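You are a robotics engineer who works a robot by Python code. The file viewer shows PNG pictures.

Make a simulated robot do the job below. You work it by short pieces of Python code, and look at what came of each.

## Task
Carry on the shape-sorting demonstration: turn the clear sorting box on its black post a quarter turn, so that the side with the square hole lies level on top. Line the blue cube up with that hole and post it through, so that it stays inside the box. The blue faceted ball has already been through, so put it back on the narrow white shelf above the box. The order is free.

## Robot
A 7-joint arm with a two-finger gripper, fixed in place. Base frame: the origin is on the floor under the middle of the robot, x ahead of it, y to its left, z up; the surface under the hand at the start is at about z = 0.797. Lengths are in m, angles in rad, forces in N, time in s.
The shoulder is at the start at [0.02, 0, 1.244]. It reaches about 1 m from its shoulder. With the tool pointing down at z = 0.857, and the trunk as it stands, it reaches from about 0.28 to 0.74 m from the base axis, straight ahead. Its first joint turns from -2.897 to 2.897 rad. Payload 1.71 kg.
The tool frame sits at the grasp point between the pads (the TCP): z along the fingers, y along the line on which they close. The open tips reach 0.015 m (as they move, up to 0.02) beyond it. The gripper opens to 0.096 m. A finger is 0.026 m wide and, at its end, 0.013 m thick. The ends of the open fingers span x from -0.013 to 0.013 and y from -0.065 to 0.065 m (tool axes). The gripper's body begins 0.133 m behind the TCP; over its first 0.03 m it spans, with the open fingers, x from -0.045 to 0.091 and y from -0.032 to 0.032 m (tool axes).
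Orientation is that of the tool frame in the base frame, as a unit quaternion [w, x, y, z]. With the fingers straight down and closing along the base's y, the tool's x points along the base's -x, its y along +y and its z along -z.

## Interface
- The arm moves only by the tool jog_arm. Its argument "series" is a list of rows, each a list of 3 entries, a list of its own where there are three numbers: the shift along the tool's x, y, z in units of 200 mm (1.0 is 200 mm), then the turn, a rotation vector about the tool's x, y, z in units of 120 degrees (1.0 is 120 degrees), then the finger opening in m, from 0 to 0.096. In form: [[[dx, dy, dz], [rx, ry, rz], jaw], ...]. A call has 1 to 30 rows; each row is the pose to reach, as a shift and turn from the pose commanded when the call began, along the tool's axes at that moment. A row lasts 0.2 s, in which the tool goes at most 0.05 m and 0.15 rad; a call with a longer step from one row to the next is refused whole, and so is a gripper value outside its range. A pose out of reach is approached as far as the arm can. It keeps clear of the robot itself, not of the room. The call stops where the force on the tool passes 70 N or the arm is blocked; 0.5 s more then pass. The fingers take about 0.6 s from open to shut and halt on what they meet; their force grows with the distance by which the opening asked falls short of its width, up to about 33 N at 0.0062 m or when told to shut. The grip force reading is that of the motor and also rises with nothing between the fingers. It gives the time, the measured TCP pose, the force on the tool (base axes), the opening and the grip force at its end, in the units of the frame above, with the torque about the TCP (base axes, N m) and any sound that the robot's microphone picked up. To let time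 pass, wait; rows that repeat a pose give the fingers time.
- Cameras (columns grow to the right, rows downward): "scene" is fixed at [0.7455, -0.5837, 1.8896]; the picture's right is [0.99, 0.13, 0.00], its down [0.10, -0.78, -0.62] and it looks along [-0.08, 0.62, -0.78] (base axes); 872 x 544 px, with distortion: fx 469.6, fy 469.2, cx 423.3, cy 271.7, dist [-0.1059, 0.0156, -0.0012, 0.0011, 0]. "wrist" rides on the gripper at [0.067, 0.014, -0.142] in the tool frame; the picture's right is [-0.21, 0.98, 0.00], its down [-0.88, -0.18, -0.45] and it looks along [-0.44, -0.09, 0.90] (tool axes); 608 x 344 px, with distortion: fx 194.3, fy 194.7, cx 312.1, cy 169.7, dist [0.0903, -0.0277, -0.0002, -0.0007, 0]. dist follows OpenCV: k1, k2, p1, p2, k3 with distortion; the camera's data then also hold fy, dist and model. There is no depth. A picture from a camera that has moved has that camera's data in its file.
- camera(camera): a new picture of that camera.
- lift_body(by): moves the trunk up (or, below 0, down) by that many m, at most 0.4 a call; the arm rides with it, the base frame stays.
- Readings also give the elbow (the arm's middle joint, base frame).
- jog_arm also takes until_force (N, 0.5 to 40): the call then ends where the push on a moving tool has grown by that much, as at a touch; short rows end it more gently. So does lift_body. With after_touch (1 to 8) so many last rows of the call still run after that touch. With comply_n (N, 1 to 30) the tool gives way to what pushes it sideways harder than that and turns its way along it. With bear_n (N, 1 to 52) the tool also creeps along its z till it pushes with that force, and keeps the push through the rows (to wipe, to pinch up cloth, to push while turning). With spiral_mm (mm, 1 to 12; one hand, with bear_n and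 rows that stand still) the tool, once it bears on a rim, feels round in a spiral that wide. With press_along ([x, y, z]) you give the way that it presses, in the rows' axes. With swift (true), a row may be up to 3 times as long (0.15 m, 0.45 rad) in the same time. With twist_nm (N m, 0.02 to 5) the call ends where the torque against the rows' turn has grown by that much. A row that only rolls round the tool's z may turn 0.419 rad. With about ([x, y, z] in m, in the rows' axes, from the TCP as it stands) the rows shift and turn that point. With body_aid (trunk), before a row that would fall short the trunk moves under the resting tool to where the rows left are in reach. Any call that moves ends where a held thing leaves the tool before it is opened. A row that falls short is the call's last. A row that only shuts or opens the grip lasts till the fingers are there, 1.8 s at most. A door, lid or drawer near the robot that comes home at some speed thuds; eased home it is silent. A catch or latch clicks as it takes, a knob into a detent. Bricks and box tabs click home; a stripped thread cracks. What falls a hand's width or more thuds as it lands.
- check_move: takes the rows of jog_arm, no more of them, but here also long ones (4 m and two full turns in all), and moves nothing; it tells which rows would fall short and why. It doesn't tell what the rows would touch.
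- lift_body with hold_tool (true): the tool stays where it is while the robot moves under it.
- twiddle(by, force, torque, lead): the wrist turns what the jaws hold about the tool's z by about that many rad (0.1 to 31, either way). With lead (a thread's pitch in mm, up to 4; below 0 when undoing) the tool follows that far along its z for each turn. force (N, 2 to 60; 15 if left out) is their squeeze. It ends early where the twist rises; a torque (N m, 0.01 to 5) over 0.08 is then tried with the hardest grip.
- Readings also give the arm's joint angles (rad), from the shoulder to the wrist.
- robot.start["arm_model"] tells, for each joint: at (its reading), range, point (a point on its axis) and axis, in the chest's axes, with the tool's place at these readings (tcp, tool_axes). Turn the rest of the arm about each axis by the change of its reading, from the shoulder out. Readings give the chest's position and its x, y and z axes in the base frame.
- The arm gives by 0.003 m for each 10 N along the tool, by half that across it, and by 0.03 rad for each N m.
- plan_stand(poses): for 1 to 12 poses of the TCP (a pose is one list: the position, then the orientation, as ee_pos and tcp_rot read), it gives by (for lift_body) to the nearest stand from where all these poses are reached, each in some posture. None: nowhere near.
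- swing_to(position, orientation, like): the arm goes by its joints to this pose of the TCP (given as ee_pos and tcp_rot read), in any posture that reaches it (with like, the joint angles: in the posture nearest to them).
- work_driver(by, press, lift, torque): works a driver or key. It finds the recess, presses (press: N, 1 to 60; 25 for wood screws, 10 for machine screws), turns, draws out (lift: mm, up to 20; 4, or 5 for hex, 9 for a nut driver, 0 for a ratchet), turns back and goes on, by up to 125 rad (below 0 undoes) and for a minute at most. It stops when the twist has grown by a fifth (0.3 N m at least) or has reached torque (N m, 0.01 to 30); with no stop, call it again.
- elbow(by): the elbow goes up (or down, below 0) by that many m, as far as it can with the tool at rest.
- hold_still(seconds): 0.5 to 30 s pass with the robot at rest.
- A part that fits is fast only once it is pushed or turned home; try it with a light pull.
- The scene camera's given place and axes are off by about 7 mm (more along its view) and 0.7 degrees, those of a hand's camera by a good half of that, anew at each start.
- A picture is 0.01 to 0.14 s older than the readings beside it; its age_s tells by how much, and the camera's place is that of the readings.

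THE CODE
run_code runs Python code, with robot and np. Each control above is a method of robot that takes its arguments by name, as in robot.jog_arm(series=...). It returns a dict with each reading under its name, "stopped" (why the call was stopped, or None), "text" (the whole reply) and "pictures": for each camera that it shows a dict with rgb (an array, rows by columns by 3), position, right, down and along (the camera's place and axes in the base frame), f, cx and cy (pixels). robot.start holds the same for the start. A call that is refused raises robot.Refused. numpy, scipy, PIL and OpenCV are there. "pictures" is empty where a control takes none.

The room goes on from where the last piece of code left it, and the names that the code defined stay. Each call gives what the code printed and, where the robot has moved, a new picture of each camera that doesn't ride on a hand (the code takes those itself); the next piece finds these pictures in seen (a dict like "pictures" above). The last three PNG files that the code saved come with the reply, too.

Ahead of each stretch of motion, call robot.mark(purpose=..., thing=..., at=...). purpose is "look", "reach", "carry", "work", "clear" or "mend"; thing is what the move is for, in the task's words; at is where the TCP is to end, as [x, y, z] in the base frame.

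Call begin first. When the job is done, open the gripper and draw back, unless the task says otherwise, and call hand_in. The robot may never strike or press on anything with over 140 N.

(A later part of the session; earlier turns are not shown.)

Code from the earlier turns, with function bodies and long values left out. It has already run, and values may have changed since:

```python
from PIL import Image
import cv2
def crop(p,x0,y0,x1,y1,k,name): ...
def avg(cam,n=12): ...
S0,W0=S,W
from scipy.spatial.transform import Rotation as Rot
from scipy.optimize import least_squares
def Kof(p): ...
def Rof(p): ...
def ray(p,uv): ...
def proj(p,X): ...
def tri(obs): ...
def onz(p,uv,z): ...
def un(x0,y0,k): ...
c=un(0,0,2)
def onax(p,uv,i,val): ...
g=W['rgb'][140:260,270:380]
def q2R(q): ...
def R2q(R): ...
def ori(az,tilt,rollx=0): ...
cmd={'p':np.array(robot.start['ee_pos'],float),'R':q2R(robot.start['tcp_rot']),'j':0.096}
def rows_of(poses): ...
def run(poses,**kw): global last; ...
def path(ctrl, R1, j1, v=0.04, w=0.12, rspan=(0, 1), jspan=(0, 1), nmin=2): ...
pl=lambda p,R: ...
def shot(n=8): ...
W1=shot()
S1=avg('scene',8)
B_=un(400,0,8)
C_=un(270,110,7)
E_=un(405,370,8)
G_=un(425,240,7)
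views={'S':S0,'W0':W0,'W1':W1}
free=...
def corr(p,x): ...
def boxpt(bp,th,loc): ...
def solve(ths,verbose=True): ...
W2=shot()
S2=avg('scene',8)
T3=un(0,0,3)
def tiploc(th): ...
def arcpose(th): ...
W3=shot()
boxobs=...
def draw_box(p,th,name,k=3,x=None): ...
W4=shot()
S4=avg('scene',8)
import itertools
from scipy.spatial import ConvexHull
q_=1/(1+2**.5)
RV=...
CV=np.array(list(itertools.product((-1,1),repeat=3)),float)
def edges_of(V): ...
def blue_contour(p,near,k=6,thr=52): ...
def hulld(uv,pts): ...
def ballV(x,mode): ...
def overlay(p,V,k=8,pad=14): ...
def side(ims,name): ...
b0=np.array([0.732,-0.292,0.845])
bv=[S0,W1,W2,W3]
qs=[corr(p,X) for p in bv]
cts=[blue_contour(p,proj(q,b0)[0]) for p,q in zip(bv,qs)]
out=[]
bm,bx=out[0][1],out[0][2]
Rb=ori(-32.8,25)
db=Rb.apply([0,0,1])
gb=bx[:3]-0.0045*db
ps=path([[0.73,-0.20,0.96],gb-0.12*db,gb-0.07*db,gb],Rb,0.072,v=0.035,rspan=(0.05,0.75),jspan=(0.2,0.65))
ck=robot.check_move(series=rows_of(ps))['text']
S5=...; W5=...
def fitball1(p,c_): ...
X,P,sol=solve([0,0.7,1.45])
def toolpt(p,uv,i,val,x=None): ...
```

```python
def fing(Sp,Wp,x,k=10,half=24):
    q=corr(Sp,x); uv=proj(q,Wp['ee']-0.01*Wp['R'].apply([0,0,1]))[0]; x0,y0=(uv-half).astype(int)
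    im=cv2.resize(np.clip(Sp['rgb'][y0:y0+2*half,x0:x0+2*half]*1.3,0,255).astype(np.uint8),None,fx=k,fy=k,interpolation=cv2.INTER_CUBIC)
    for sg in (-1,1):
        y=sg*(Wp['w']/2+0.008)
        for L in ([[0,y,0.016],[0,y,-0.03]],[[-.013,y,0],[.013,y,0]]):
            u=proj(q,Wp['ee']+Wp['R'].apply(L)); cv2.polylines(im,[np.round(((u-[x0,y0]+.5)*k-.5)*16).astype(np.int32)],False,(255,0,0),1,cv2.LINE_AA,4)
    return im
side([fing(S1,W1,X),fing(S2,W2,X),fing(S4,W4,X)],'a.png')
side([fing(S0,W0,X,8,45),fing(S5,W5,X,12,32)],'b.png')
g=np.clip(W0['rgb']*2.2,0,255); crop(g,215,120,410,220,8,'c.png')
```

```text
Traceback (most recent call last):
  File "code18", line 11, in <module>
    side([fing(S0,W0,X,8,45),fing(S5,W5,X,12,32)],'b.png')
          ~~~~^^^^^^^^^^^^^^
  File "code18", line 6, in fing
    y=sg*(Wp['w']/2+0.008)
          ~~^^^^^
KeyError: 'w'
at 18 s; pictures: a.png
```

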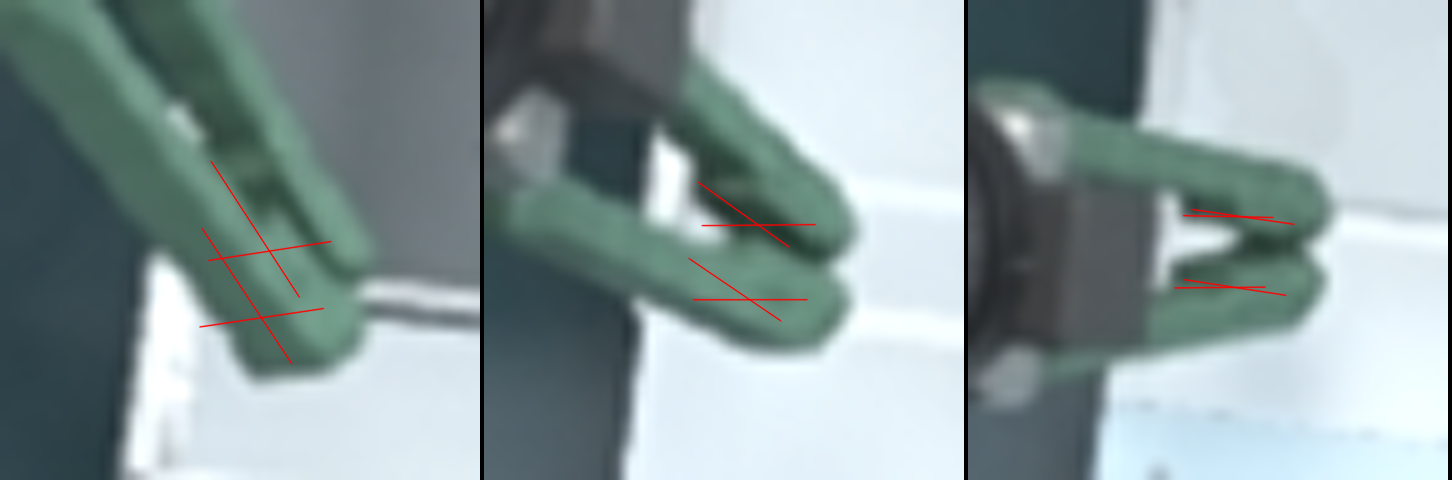

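```python
W0['w']=0.0962
side([fing(S0,W0,X,8,45),fing(S5,W5,X,12,32)],'a.png')
g=np.clip(W0['rgb']*2.2,0,255); crop(g,215,120,410,220,8,'b.png')
g=np.clip(W5['rgb']*2.0,0,255); crop(g,230,120,400,215,10,'c.png')
```

```text
at 18 s; pictures: a.png, b.png, c.png
```

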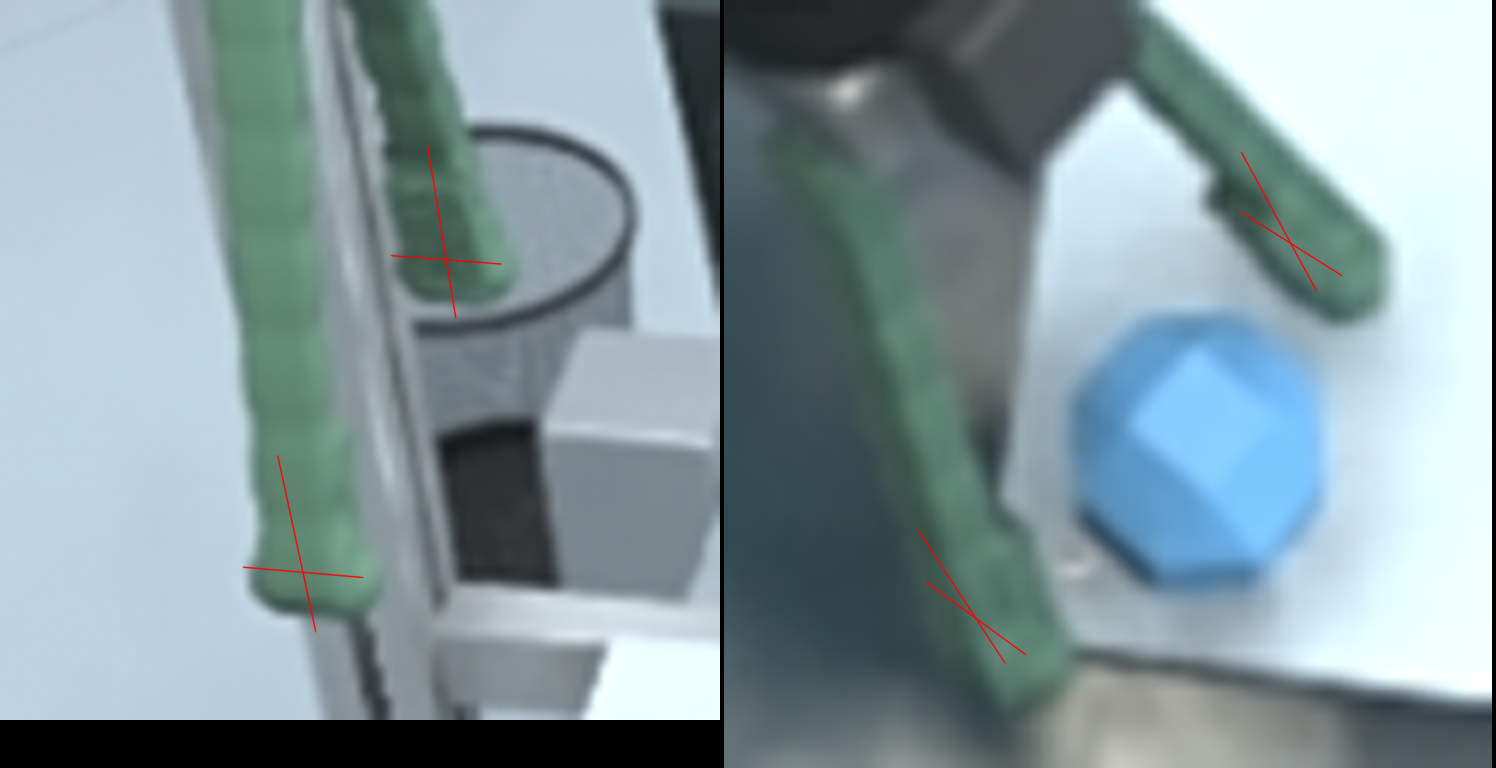

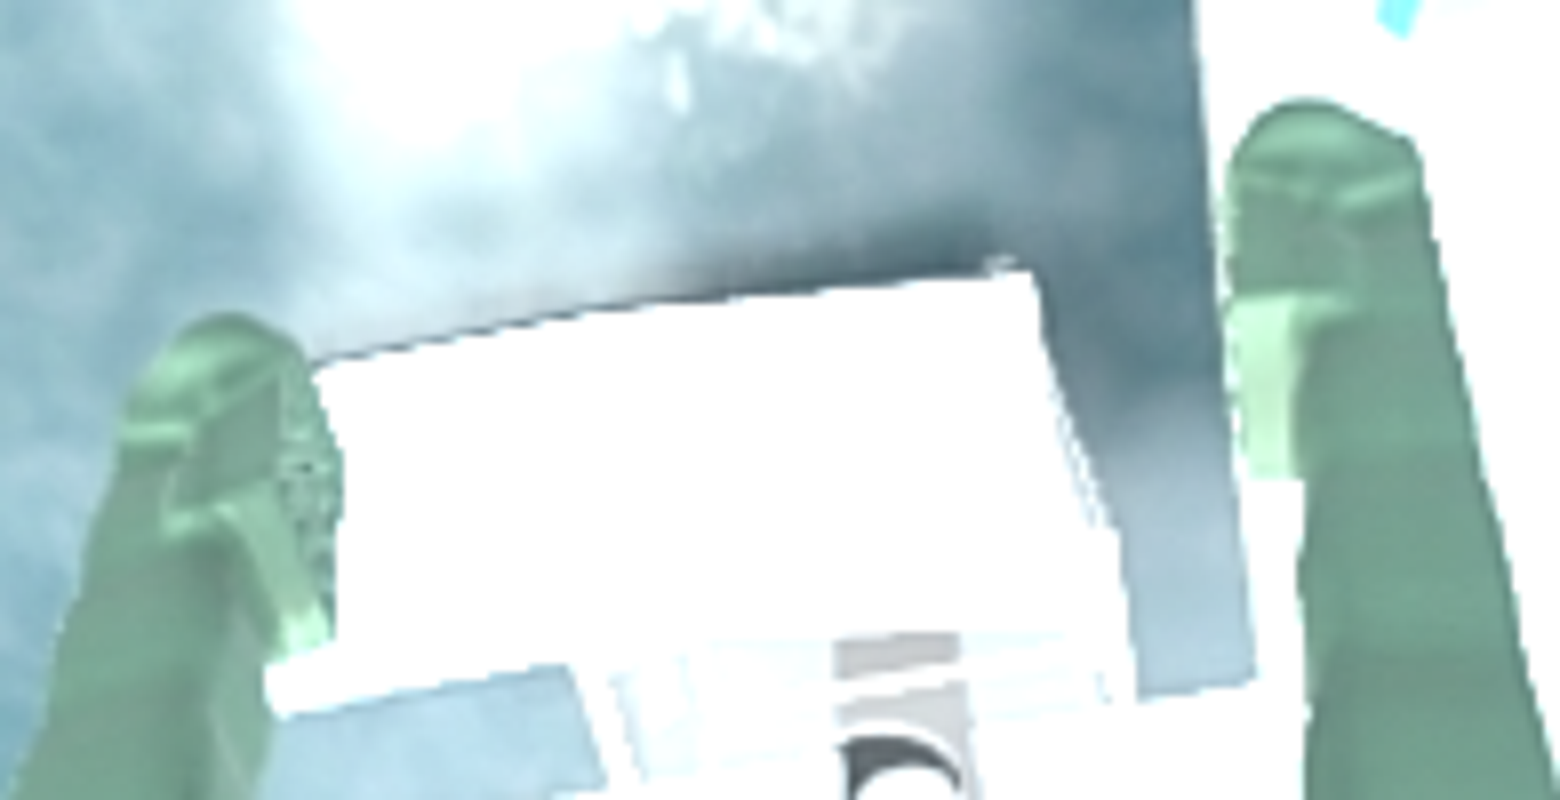

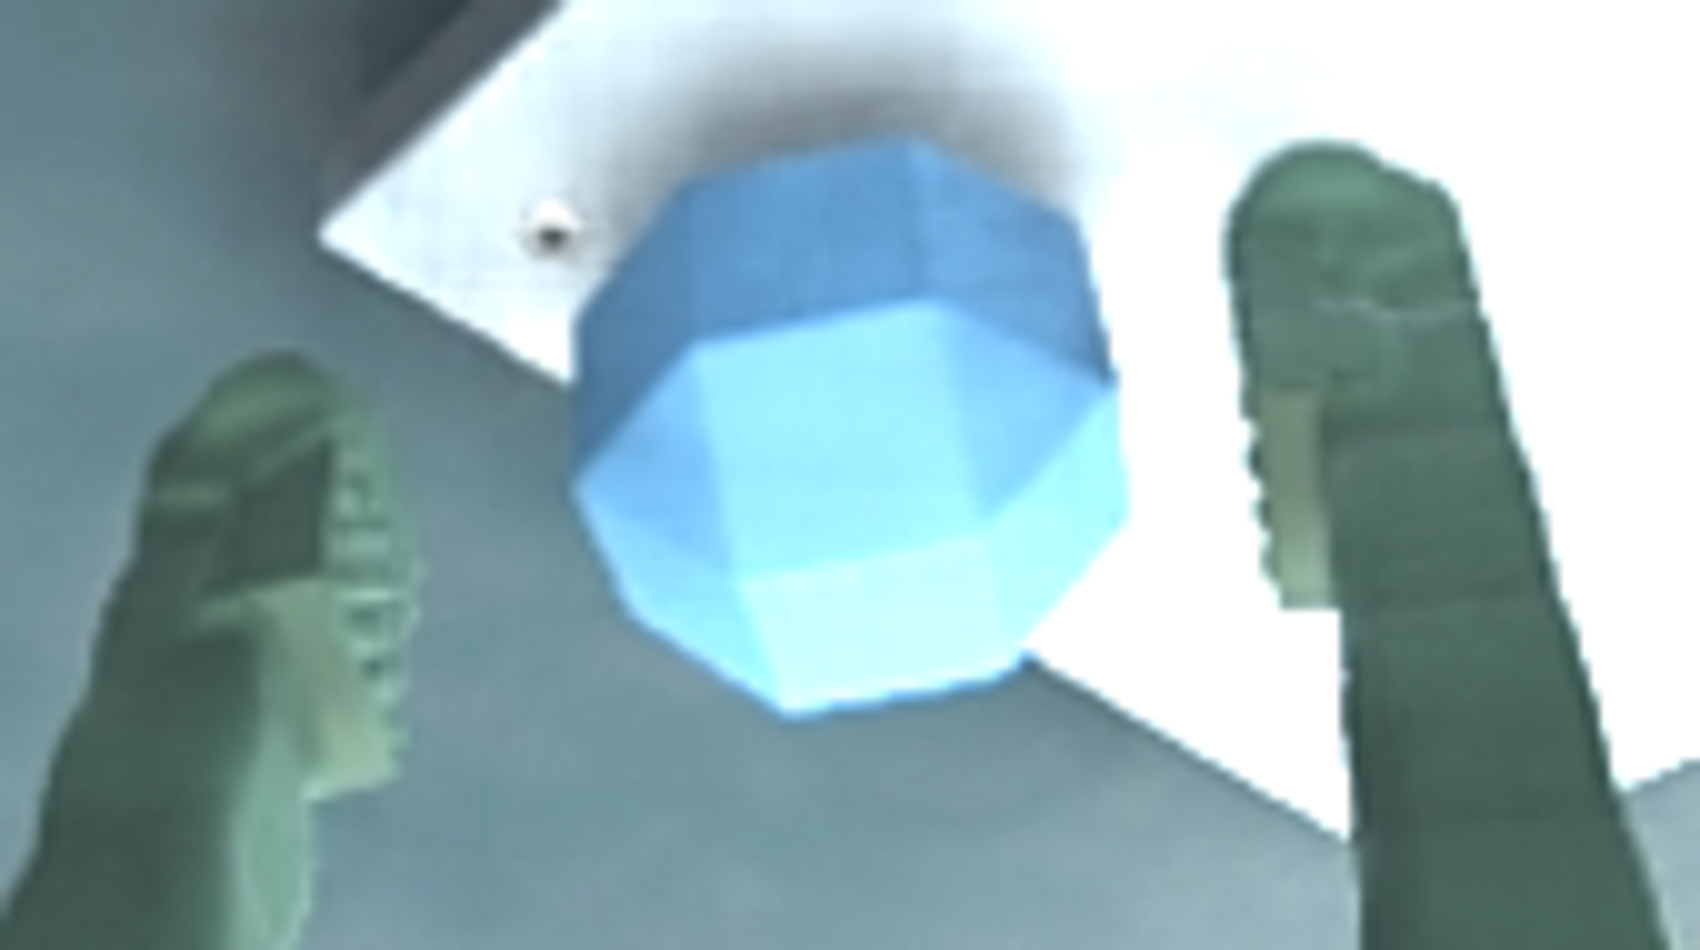

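```python
az=np.radians(-32.8); fw=np.array([np.cos(az),np.sin(az),0]); lf=Rb.apply([0,1,0])
pg=cmd['p']+0.004*fw+0.0015*lf
robot.mark(purpose='reach',thing='blue faceted ball',at=list(map(float,pg)))
r=run([(pg,Rb,0.055),(pg,Rb,0.034)])
W6=shot(); S6=avg('scene',8)
crop(np.clip(W6['rgb']*1.6,0,255),230,110,400,215,8,'a.png'); side([fing(S6,W6,X,12,32)],'b.png')
```

```text
t: 18.8
ee_pos: [0.7362, -0.2921, 0.8473]
tcp_rot: [0.208, 0.275, 0.937, -0.062]
ft_force: [-0.1, -0.8, 0.5]
torque: [0.02, 0.0, 0.02]
width: 0.0455
grip_force: 30.4
joint angles: [0.272, 1.299, -0.188, 1.126, 0.236, 0.29, 0.079]
elbow: [0.4004, -0.1132, 1.3152]
joints allow a turn about the tool's z of: [3.316, -3.84]
trunk travel left (down, up): [-0.323, 0.063]
chest position: [0.0203, 0.001, 1.243]
chest axes: [[0.9999, 0.0, -0.0166], [0.0, 1.0, 0.0001], [0.0166, -0.0001, 0.9999]]
stopped: None  err [-0.0007 -0.0006 -0.0017] [-0.1195  0.0035  0.0644]
at 19 s; pictures: scene, a.png, b.png
```

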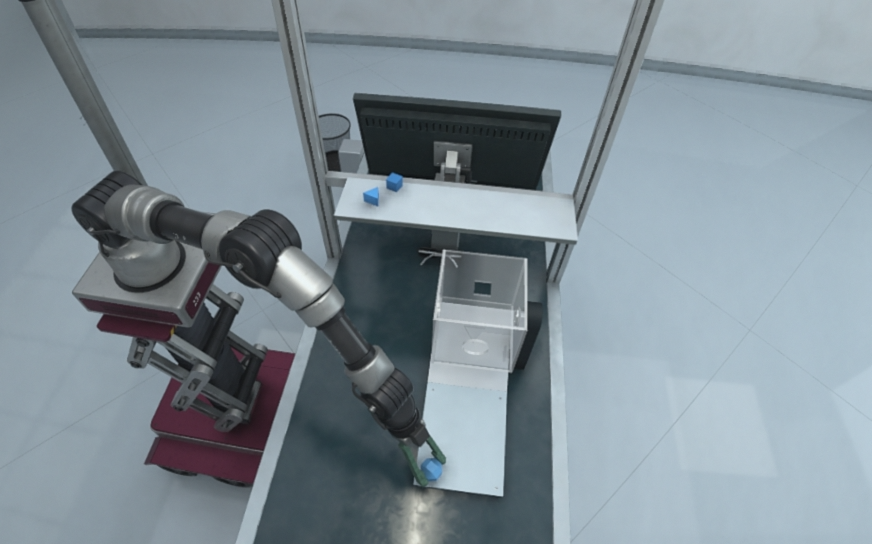

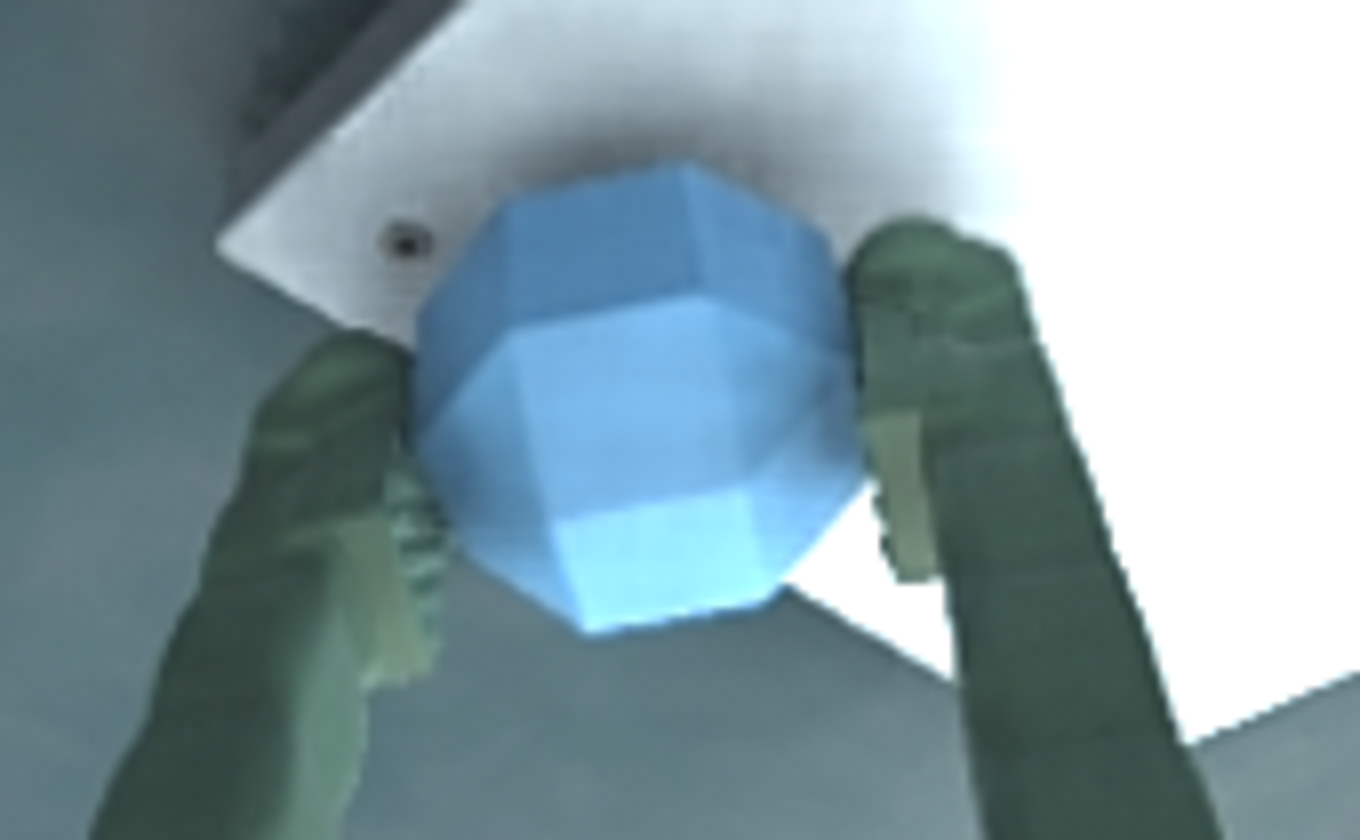

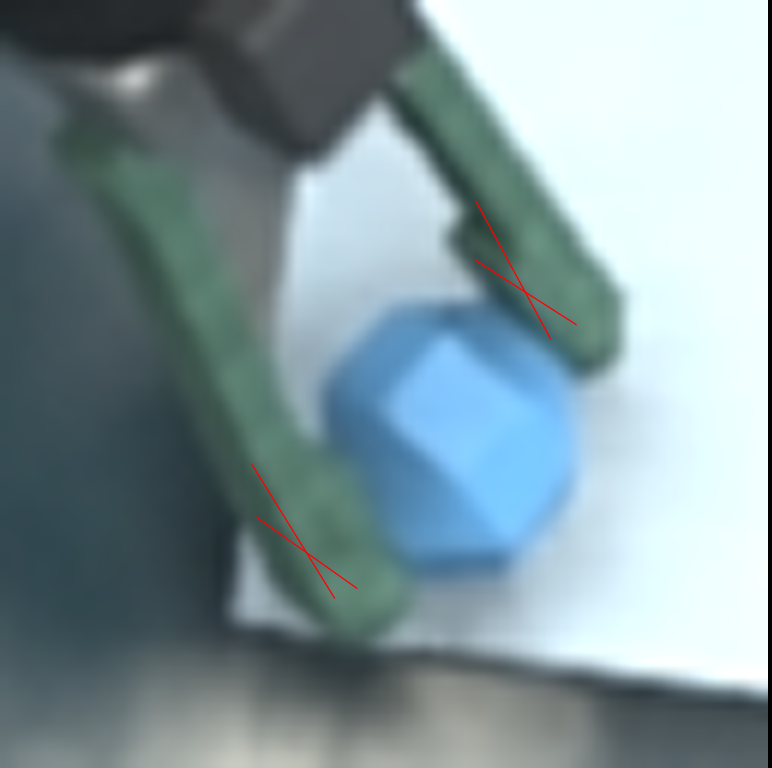

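```python
Rp=ori(40,25)
ps=path([[0.72,-0.29,1.05],[0.64,-0.15,1.27],[0.675,0.22,1.31],[0.68,0.228,1.170]],Rp,0.034,v=0.046,rspan=(0.08,0.92))
for p in ps: print(p[0])
ck=robot.check_move(series=rows_of(ps))['text']; print(ck)
if ck.startswith('every'):
    robot.mark(purpose='carry',thing='blue faceted ball',at=[0.68,0.228,1.154])
    r=run(ps)
    W7=shot(); S7=avg('scene',8)
    crop(W7,0,0,608,344,3,'a.png'); crop(S7,330,130,500,250,7,'b.png')
```

```text
[ 0.7366 -0.2915  0.8529]
[ 0.7355 -0.2911  0.8647]
[ 0.7333 -0.2897  0.8841]
[ 0.7298 -0.286   0.9112]
[ 0.7246 -0.2785  0.9453]
[ 0.7177 -0.2651  0.9855]
[ 0.7101 -0.2463  1.0259]
[ 0.7026 -0.223   1.0638]
[ 0.6955 -0.1954  1.0989]
[ 0.689  -0.1641  1.1308]
[ 0.6834 -0.1295  1.1593]
[ 0.6788 -0.0921  1.1842]
[ 0.6751 -0.0524  1.2053]
[ 0.6726 -0.0106  1.2222]
[0.6711 0.0328 1.2347]
[0.6708 0.0774 1.242 ]
[0.6717 0.1225 1.2431]
[0.6736 0.1648 1.2361]
[0.6759 0.1968 1.2217]
[0.678  0.2166 1.2029]
[0.6793 0.2253 1.1854]
[0.6798 0.2277 1.1739]
[0.68  0.228 1.17 ]
every row is in reach
t: 23.8
ee_pos: [0.6778, 0.2262, 1.1684]
tcp_rot: [0.204, -0.335, 0.917, 0.074]
ft_force: [-0.5, 0.5, -0.2]
torque: [0.01, 0.01, 0.02]
width: 0.0455
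grip_force: 30.2
joint angles: [-0.087, 0.63, 0.298, 1.496, -0.017, 0.616, -0.398]
elbow: [0.288, 0.0329, 1.5471]
joints allow a turn about the tool's z of: [4.014, -3.316]
trunk travel left (down, up): [-0.323, 0.063]
chest position: [0.0204, 0.0011, 1.243]
chest axes: [[0.9999, 0.0, -0.0167], [0.0, 1.0, -0.0001], [0.0167, 0.0001, 0.9999]]
stopped: None  err [-0.0022 -0.0018 -0.0016] [-0.0011 -0.0845  0.1244]
at 24 s; pictures: scene, a.png, b.png
```

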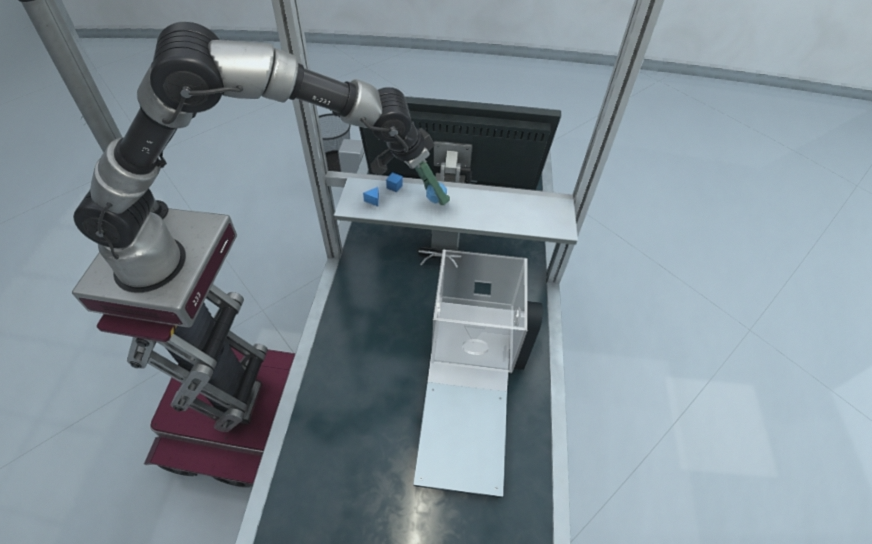

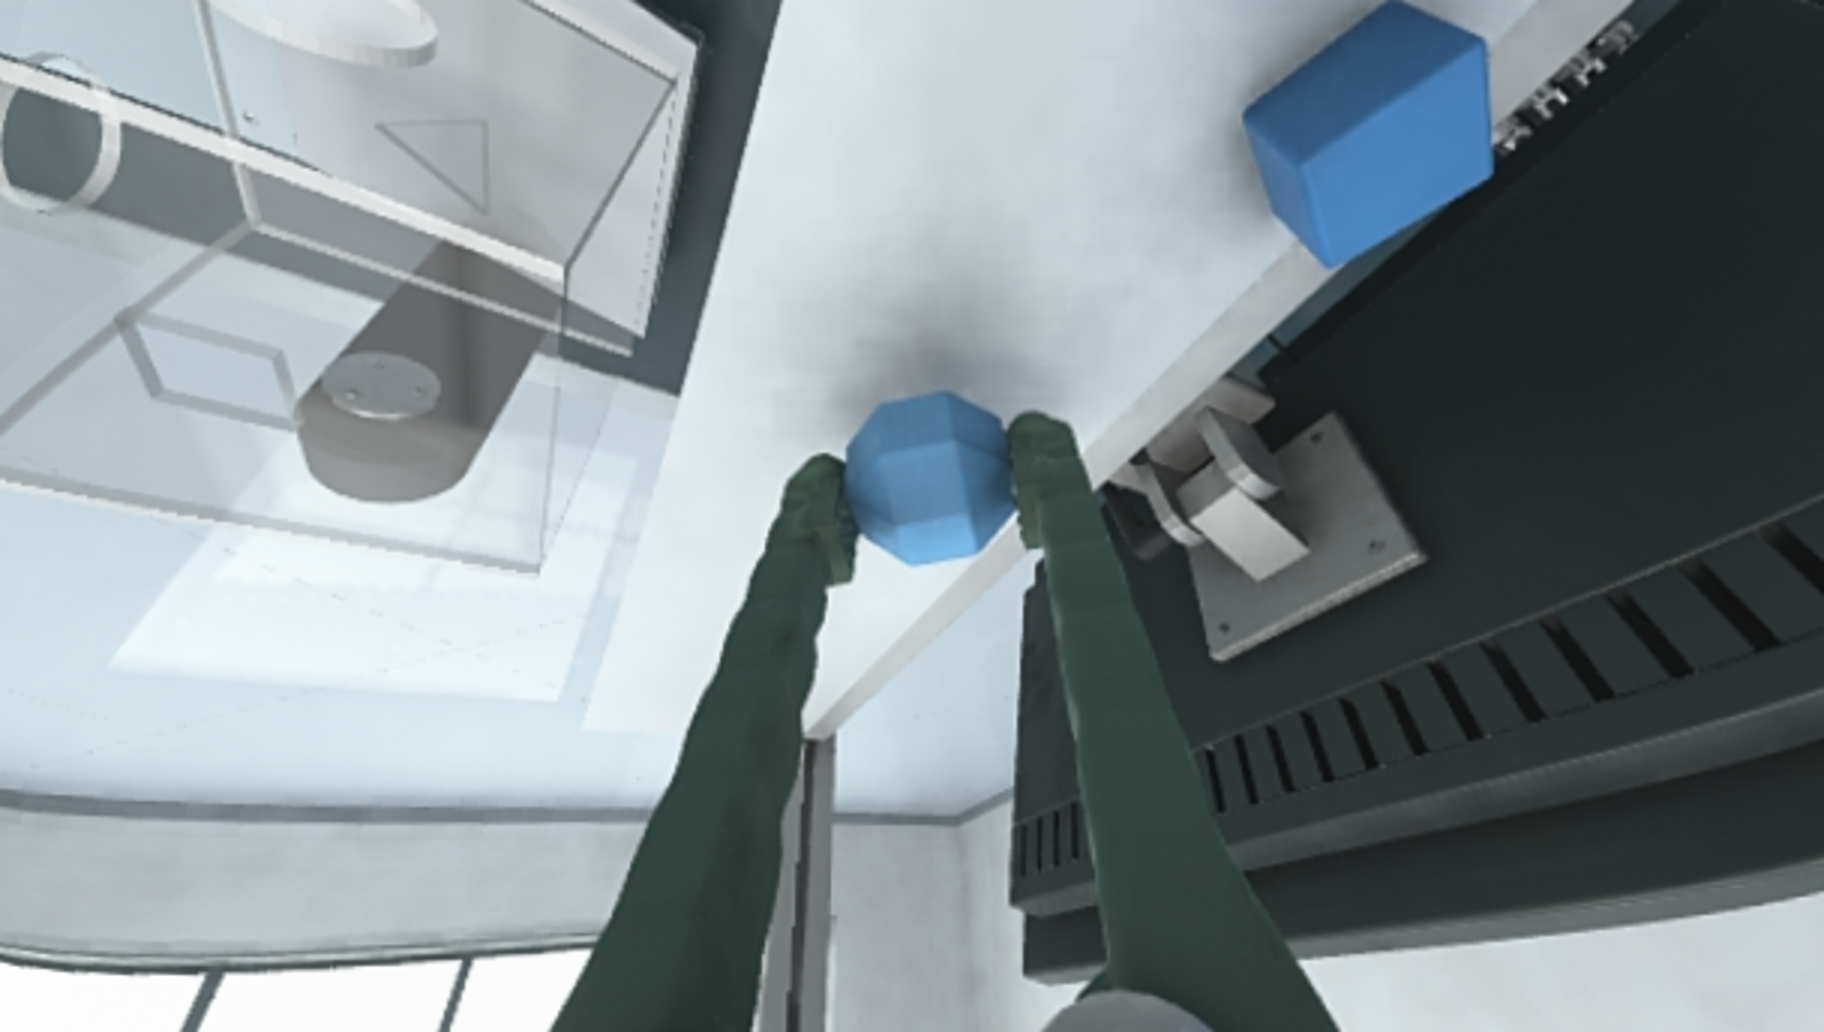

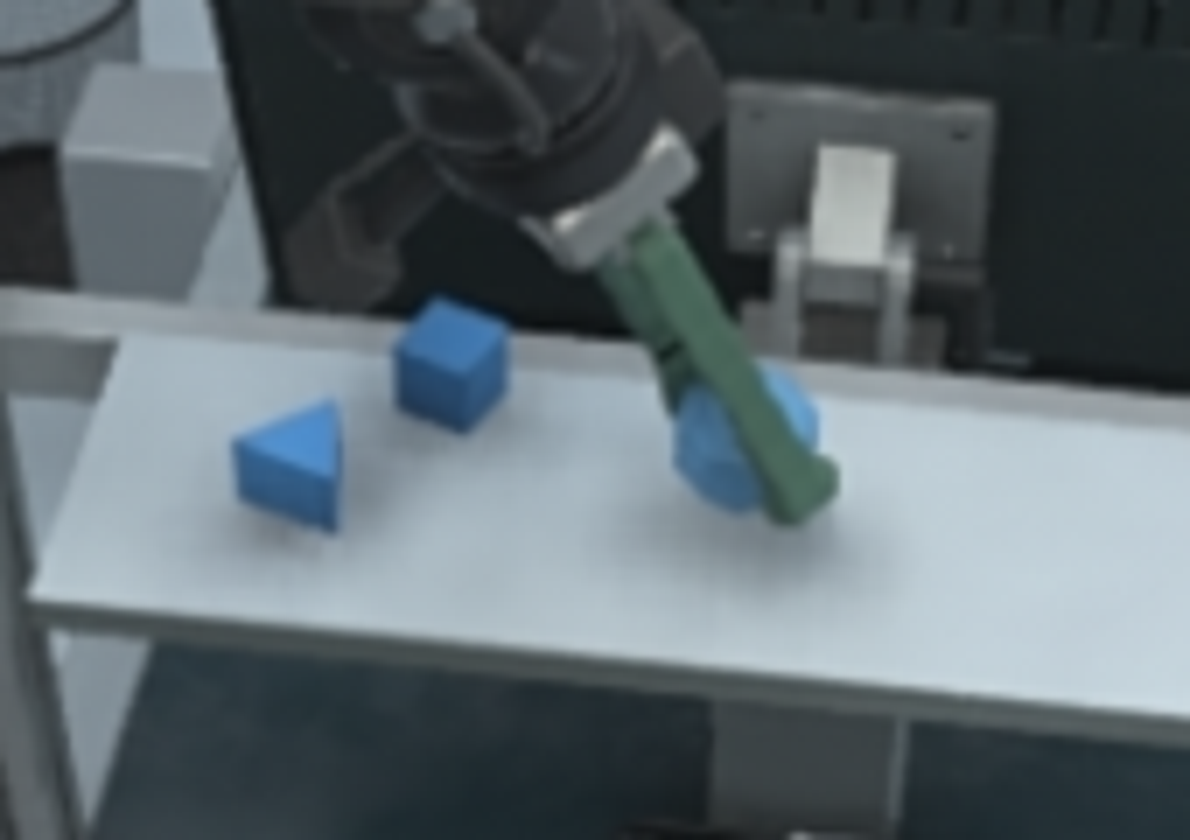

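```python
dz=[0.004,0.008,0.0105,0.0125,0.014,0.0155,0.017,0.0185,0.02,0.0215,0.023]
r=run([(cmd['p']-[0,0,d_],Rp,0.034) for d_ in dz],until_force=2.5)
W8=shot(); S8=avg('scene',8)
crop(W8,0,0,608,344,3,'a.png'); crop(S8,330,130,500,250,7,'b.png')
```

```text
t: 26.1
ee_pos: [0.6781, 0.2262, 1.1535]
tcp_rot: [0.204, -0.335, 0.917, 0.075]
ft_force: [0.0, 0.2, 2.8]
torque: [0.03, 0.01, -0.01]
width: 0.0455
grip_force: 30.7
joint angles: [-0.084, 0.649, 0.297, 1.511, -0.019, 0.579, -0.403]
elbow: [0.2913, 0.0367, 1.5456]
joints allow a turn about the tool's z of: [4.014, -3.316]
trunk travel left (down, up): [-0.323, 0.063]
chest position: [0.0202, 0.0011, 1.243]
chest axes: [[0.9999, 0.0, -0.0165], [0.0, 1.0, -0.0001], [0.0165, 0.0001, 0.9999]]
stopped in row 9: the force on the tool changed by as much as was asked; the commanded pose now lies on the row's line, as far along as the tool got
stopped: stopped in row 9: the force on the tool changed by as much as was asked; the commanded pose now lies on the row's line, as far along as the tool got  err [-0.0019 -0.0018  0.0065] [ 0.104  -0.0462  0.1477]
at 26 s; pictures: scene, a.png, b.png
```

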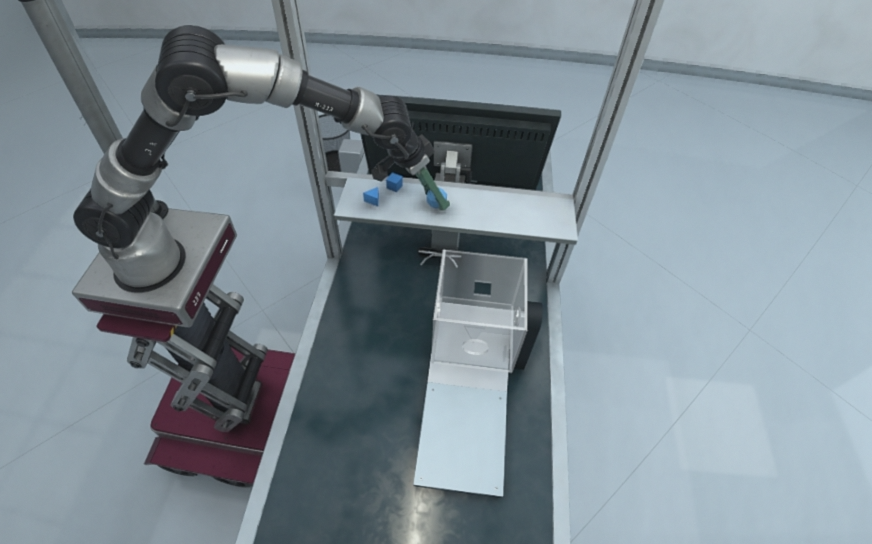

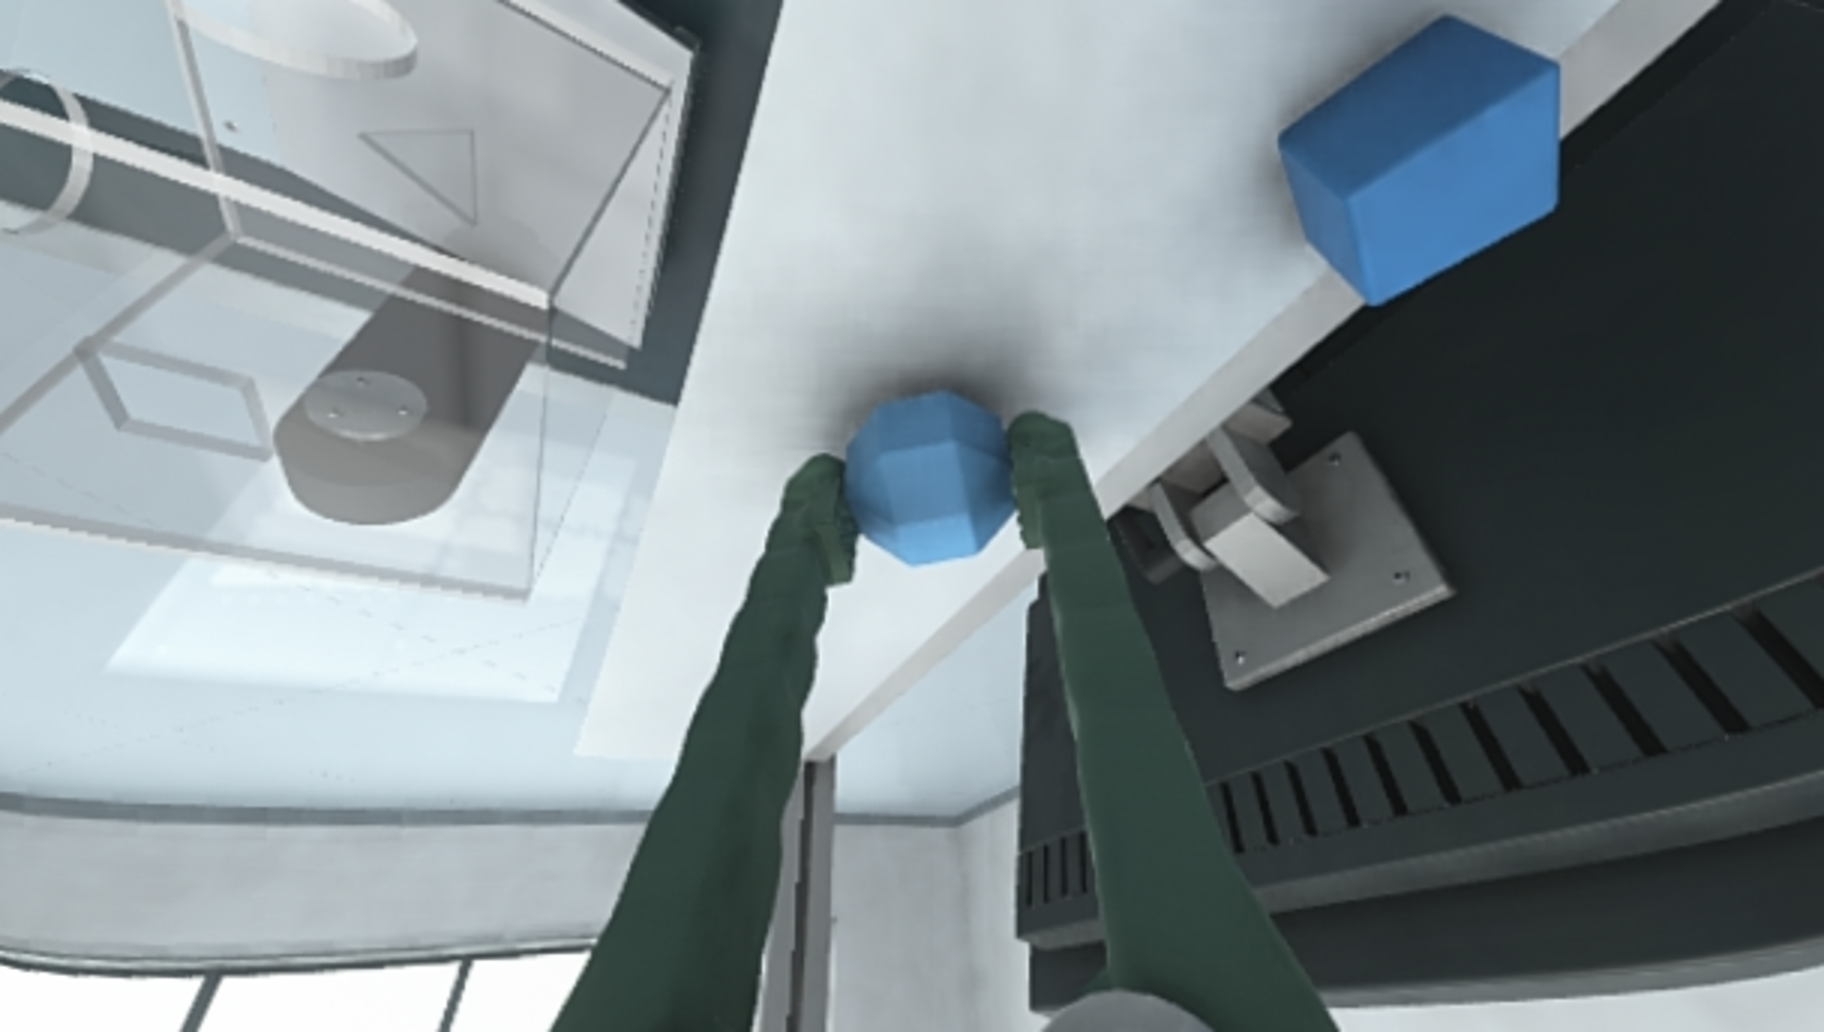

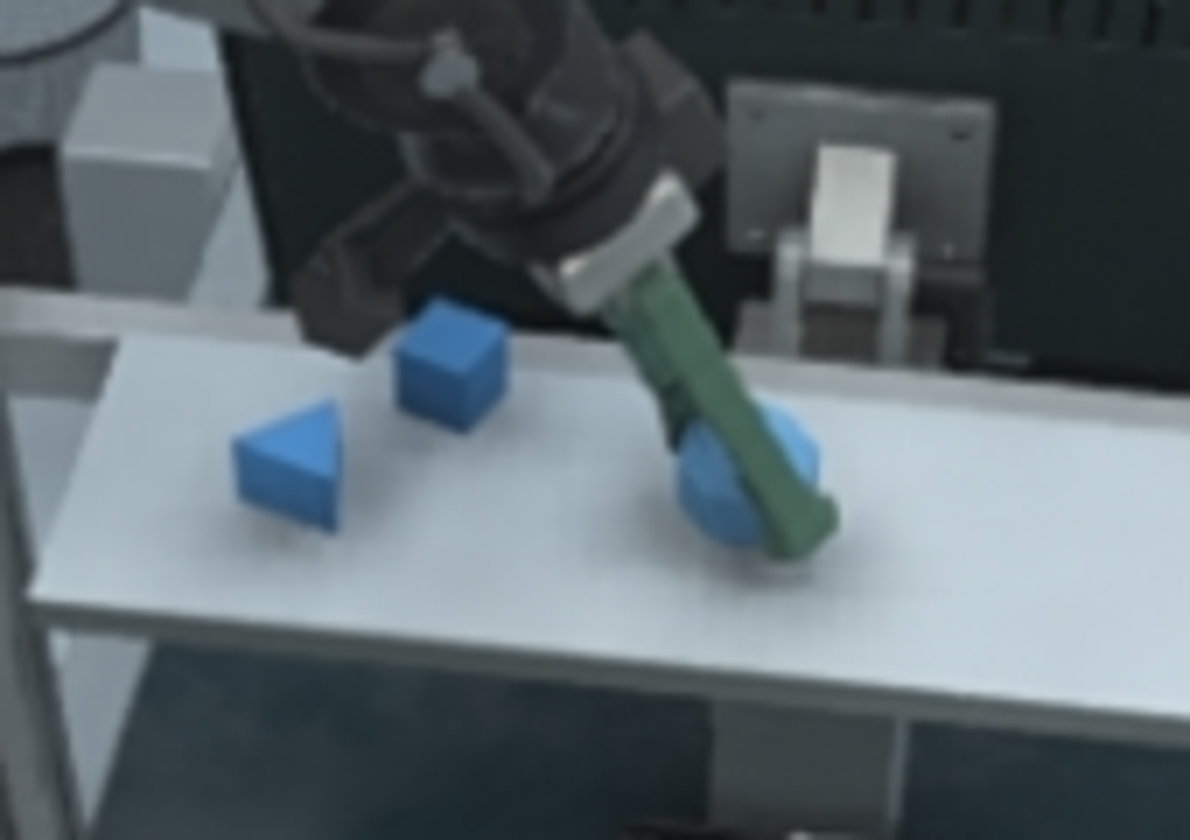

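```python
cmd['R']=Rp
views.update(W6=W6,W7=W7,W8=W8)
free['sh3'].update(W7=T3(584,728),W8=T3(575,754)); free['sc4'].update(W7=T3(250,116),W8=T3(231,126))
I_=un(230,110,8); free['pl1']['W6']=I_(213,246); free['sc3']['W6']=I_(405,243)
boxobs+=[((0,1,-1),'W8',3,T3(550,294)),((1,1,-1),'W8',3,T3(527,604)),((0,1,-1),'W7',3,T3(566,267)),((1,1,-1),'W7',3,T3(539,577)),
 ((0,1,-1),'S',3,G_(126,64)),((1,1,-1),'S',3,G_(717,127)),((1,1,1),'S',3,G_(717,631)),((0,1,1),'S',3,G_(60,555)),((1,-1,1),'S',3,G_(611,931))]
def ball_centre(p,near,thr=45):
    q=corr(p,X); c_=blue_contour(p,near,thr=thr); x0=p['ee']+p['R'].apply([-0.003,0,0.005]); yaw=np.arctan2(*p['R'].apply([0,0,1])[[1,0]])
    s=least_squares(lambda x:hulld(proj(q,ballV(np.r_[x,yaw,bx[4]],0)),c_),x0,x_scale=.01,loss='cauchy',f_scale=.3); return tuple(proj(q,s.x)[0])
J_=un(330,130,7)
held=[('W7',ball_centre(W7,T3(930,480)),J_(746,438)),('W8',ball_centre(W8,T3(930,480)),J_(749,474))]
print(held)
def cubeV(x): return x[:3]+Rot.from_euler('z',x[3]).apply(CV)*x[4]
c0=np.array([0.57,0.279,1.141,np.radians(-21),0.014])
cubeobs={n:blue_contour(views[n],proj(corr(views[n],X),c0[:3])[0],thr=55)[::3] for n in ('S','W0','W7','W8')}
def solve2(ths):
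    names=list(free); X0=[tri([(views[v],uv) for v,uv in free[n].items()])[0] for n in names]; nt=len(ths)
    wv=[k for k in views if k!='S']; n1=18+nt; n2=n1+3*len(names); n3=n2+6*len(wv)
    x0=np.r_[np.zeros(12),[0.798,0.03,0.99,0.095,0.095,0],ths,np.ravel(X0),np.zeros(6*len(wv)),c0,[0,0,0.005],np.zeros(6)]
    def cams(x):
        cs={'S':corr(views['S'],x)}; it=x[n3+8:]
        cs['S'].update(f=S0['f']*(1+it[0]),fy=S0['fy']*(1+it[0]),cx=S0['cx']+it[1]*100,cy=S0['cy']+it[2]*100)
        for i,k in enumerate(wv):
            xx=x[:12].copy(); xx[6:12]+=x[n2+6*i:n2+6*i+6]; cs[k]=corr(views[k],xx)
            cs[k].update(f=W0['f']*(1+it[3]),fy=W0['fy']*(1+it[3]),cx=W0['cx']+it[4]*100,cy=W0['cy']+it[5]*100)
        return cs
    def res(x):
        cs=cams(x); out=[]; P=dict(zip(names,x[n1:n2].reshape(-1,3)))
        for n in names:
            for v,uv in free[n].items(): out+=list((proj(cs[v],P[n])[0]-uv)/0.35)
        bp=x[12:18]
        for (ix,sy,sz),v,ti,uv in boxobs:
            out+=list((proj(cs[v],boxpt(bp,x[18+ti],[(2*ix-1)*bp[3],sy*bp[4],sz*bp[4]]))[0]-uv)/0.4)
        for grp in (['pl1','pl2','pl3'],['sc1','sc2','sc3','sc4'],['sh1','sh2','sh3'],['pr1','pr2','pr3']):
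            z=np.array([P[g][2] for g in grp]); out+=list((z-z.mean())/0.0003)
        cx=x[n3:n3+5]; hb=x[n3+5:n3+8]
        for v,c_ in cubeobs.items(): out+=list(hulld(proj(cs[v],cubeV(cx)),c_)/0.8)
        out.append((cx[2]-cx[4]-P['sh1'][2])/0.0005); out.append(hb[1]/0.0004)
        for v,uw,us in held:
            i=wv.index(v); B=views[v]['ee']+views[v]['R'].apply(hb)+Rof(views[v])@x[n2+6*i:n2+6*i+3]
            out+=list((proj(cs[v],B)[0]-uw)/0.7)+list((proj(cs['S'],B)[0]-us)/0.4)
        out+=list(x[:12]/np.array([.004,.004,.008,.007,.007,.007,.0025,.0025,.005,.004,.004,.004]))
        out+=list(x[n2:n3]/np.tile([.0007]*3+[.002]*3,len(wv)))+list(x[n3+8:]/np.array([.003,.007,.007]*2))
        return np.array(out)
    s=least_squares(res,x0,x_scale=0.01,loss='soft_l1',f_scale=2,max_nfev=15); x=s.x
    sd=np.sqrt(np.diag(np.linalg.inv(s.jac.T@s.jac))); P=dict(zip(names,x[n1:n2].reshape(-1,3)))
    print('rms',np.sqrt(np.mean(s.fun**2)),'max',np.abs(s.fun).max()); print('scene',x[:6],'\nwrist',x[6:12],sd[6:12]); print('box',x[12:18],sd[12:18],'angles',np.degrees(x[18:n1]))
    print('views\n',x[n2:n3].reshape(-1,6)); print('cube',x[n3:n3+5],np.degrees(x[n3+3]),sd[n3:n3+5],'held',x[n3+5:n3+8],'intr',x[n3+8:])
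    for n in names: print(n,P[n])
    return x,P,x[n3:n3+5],cams(x),x[n3+8:]
for k in list(free):
    if k[0]=='c': del free[k]
import time; t0=time.time()
X2,P,cx,cs,intr=solve2([0,0.68,1.53,1.57]); print(time.time()-t0)
```

```text
[('W7', (np.float64(309.8997251467359), np.float64(159.33371531272982)), (436.07142857142856, 192.07142857142856)), ('W8', (np.float64(310.03581573312243), np.float64(159.49626864022338)), (436.5, 197.21428571428572))]
rms 0.6478174928581999 max 3.0377160865069186
scene [ 0.0043  0.0023  0.0032  0.0032  0.0034 -0.0092] 
wrist [ 0.0007  0.0035 -0.001   0.0017 -0.0057  0.0034] [0.0006 0.0012 0.0013 0.0017 0.0018 0.0017]
box [ 0.8031  0.0285  0.9921  0.0943  0.0952 -0.0003] [0.0012 0.0007 0.0014 0.0003 0.0002 0.0019] angles [-0.1078 38.8624 87.654  90.3709]
views
 [[-0.0003 -0.0003  0.0001  0.0002  0.0002 -0.0014]
 [ 0.0006 -0.0005  0.0001  0.0027  0.0005  0.0014]
 [ 0.0005  0.0003  0.0001  0.0021  0.0008  0.0029]
 [ 0.0003  0.0003 -0.0004 -0.001  -0.0001 -0.0005]
 [-0.0006  0.0002 -0.0001 -0.0003 -0.0008 -0.0005]
 [-0.0003  0.0009  0.0001 -0.0012 -0.0004 -0.0003]
 [ 0.0002 -0.      0.0001 -0.0014 -0.0018 -0.    ]
 [ 0.0002 -0.0008 -0.0001 -0.0002 -0.0001 -0.0001]]
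cube [ 0.572   0.2767  1.1398 -0.3714  0.0142] -21.280324092982305 [0.001  0.0009 0.0016 0.0086 0.0001] held [0.     0.0002 0.0068] intr [ 0.0005 -0.0019  0.0003 -0.0053 -0.0055  0.0003]
pl1 [ 0.7028 -0.3243  0.818 ]
pl2 [ 0.898  -0.3249  0.818 ]
sc1 [ 0.7178 -0.0979  0.8192]
sc2 [ 0.881  -0.3093  0.8191]
sc3 [ 0.7172 -0.3093  0.8192]
pl3 [ 0.7034 -0.0776  0.8181]
sh1 [0.4487 0.1604 1.1251]
sh2 [0.4489 0.2947 1.1244]
sh3 [1.0037 0.1627 1.1251]
pr1 [0.5384 0.2422 1.1501]
pr2 [0.5083 0.2163 1.15  ]
pr3 [0.5458 0.2034 1.1501]
sc4 [ 0.882  -0.0975  0.8192]
ball [ 0.7382 -0.2933  0.8421]
7.668120384216309
at 26 s; pictures: none, as the robot has not moved
```

```python
X=X2; corr0=corr
def corr(p,x):
    q=corr0(p,x); it=intr[3:] if 'ee' in p else intr[:3]
    q.update(f=p['f']*(1+it[0]),fy=p['fy']*(1+it[0]),cx=p['cx']+it[1]*100,cy=p['cy']+it[2]*100); return q
bp=X[12:18].copy(); ztop=bp[2]+bp[4]
side([overlay(views[n],cubeV(cx),6) for n in ('S','W0','W7','W8')],'a.png')
crop(np.clip((W8['rgb']-110)*2.4,0,255),15,100,105,165,14,'b.png')
print([onz(corr(S4,X),G_(*u),ztop) for u in [(347,280),(467,292),(463,387),(342,374)]])
print([onz(corr(W8,X),T3(*u),ztop) for u in [(77,349),(248,388),(269,462),(118,429)]])
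print([onax(corr(W1,X),B_(*u),1,bp[1]+bp[4]) for u in [(229,580),(329,681),(258,872),(172,768)]])
qS=corr(S0,X); qW=corr(W0,X)
print('post',[onax(qS,u,1,0.295) for u in [(273,0),(296,0),(310,175),(323,175),(327,256),(338,257)]])
print('rail',onz(qW,c(886,30),1.125),onz(qW,c(912,22),1.125))
print('vesa',tri([(qS,J_(729,84)),(corr(W8,X),T3(1455,593))]),tri([(qS,J_(818,146)),(corr(W8,X),T3(1328,577))]),tri([(qS,c(1121,228)),(corr(W8,X),T3(1032,1010))]))
```

```text
[array([0.7842, 0.045 , 1.0873]), array([0.8211, 0.0454, 1.0873]), array([0.8214, 0.0091, 1.0873]), array([0.785 , 0.009 , 1.0873])]
[array([0.7872, 0.0104, 1.0873]), array([0.7859, 0.0473, 1.0873]), array([0.8229, 0.0458, 1.0873]), array([0.8219, 0.01  , 1.0873])]
[array([0.7878, 0.1237, 0.973 ]), array([0.7877, 0.1237, 1.0092]), array([0.8248, 0.1237, 1.0083]), array([0.825 , 0.1237, 0.972 ])]
post [array([0.3522, 0.295 , 1.5457]), array([0.3977, 0.295 , 1.5468]), array([0.3524, 0.295 , 1.1208]), array([0.387 , 0.295 , 1.1244]), array([0.3488, 0.295 , 0.806 ]), array([0.3833, 0.295 , 0.8069])]
rail [0.3908 0.2959 1.125 ] [0.3903 0.3154 1.125 ]
vesa (array([0.6491, 0.4268, 1.1577]), [0.0012, 0.0012]) (array([0.6834, 0.4308, 1.1297]), [0.0004, 0.0004]) (array([0.9502, 0.4325, 1.2657]), [0.0011, 0.0011])
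at 26 s; pictures: b.png
```

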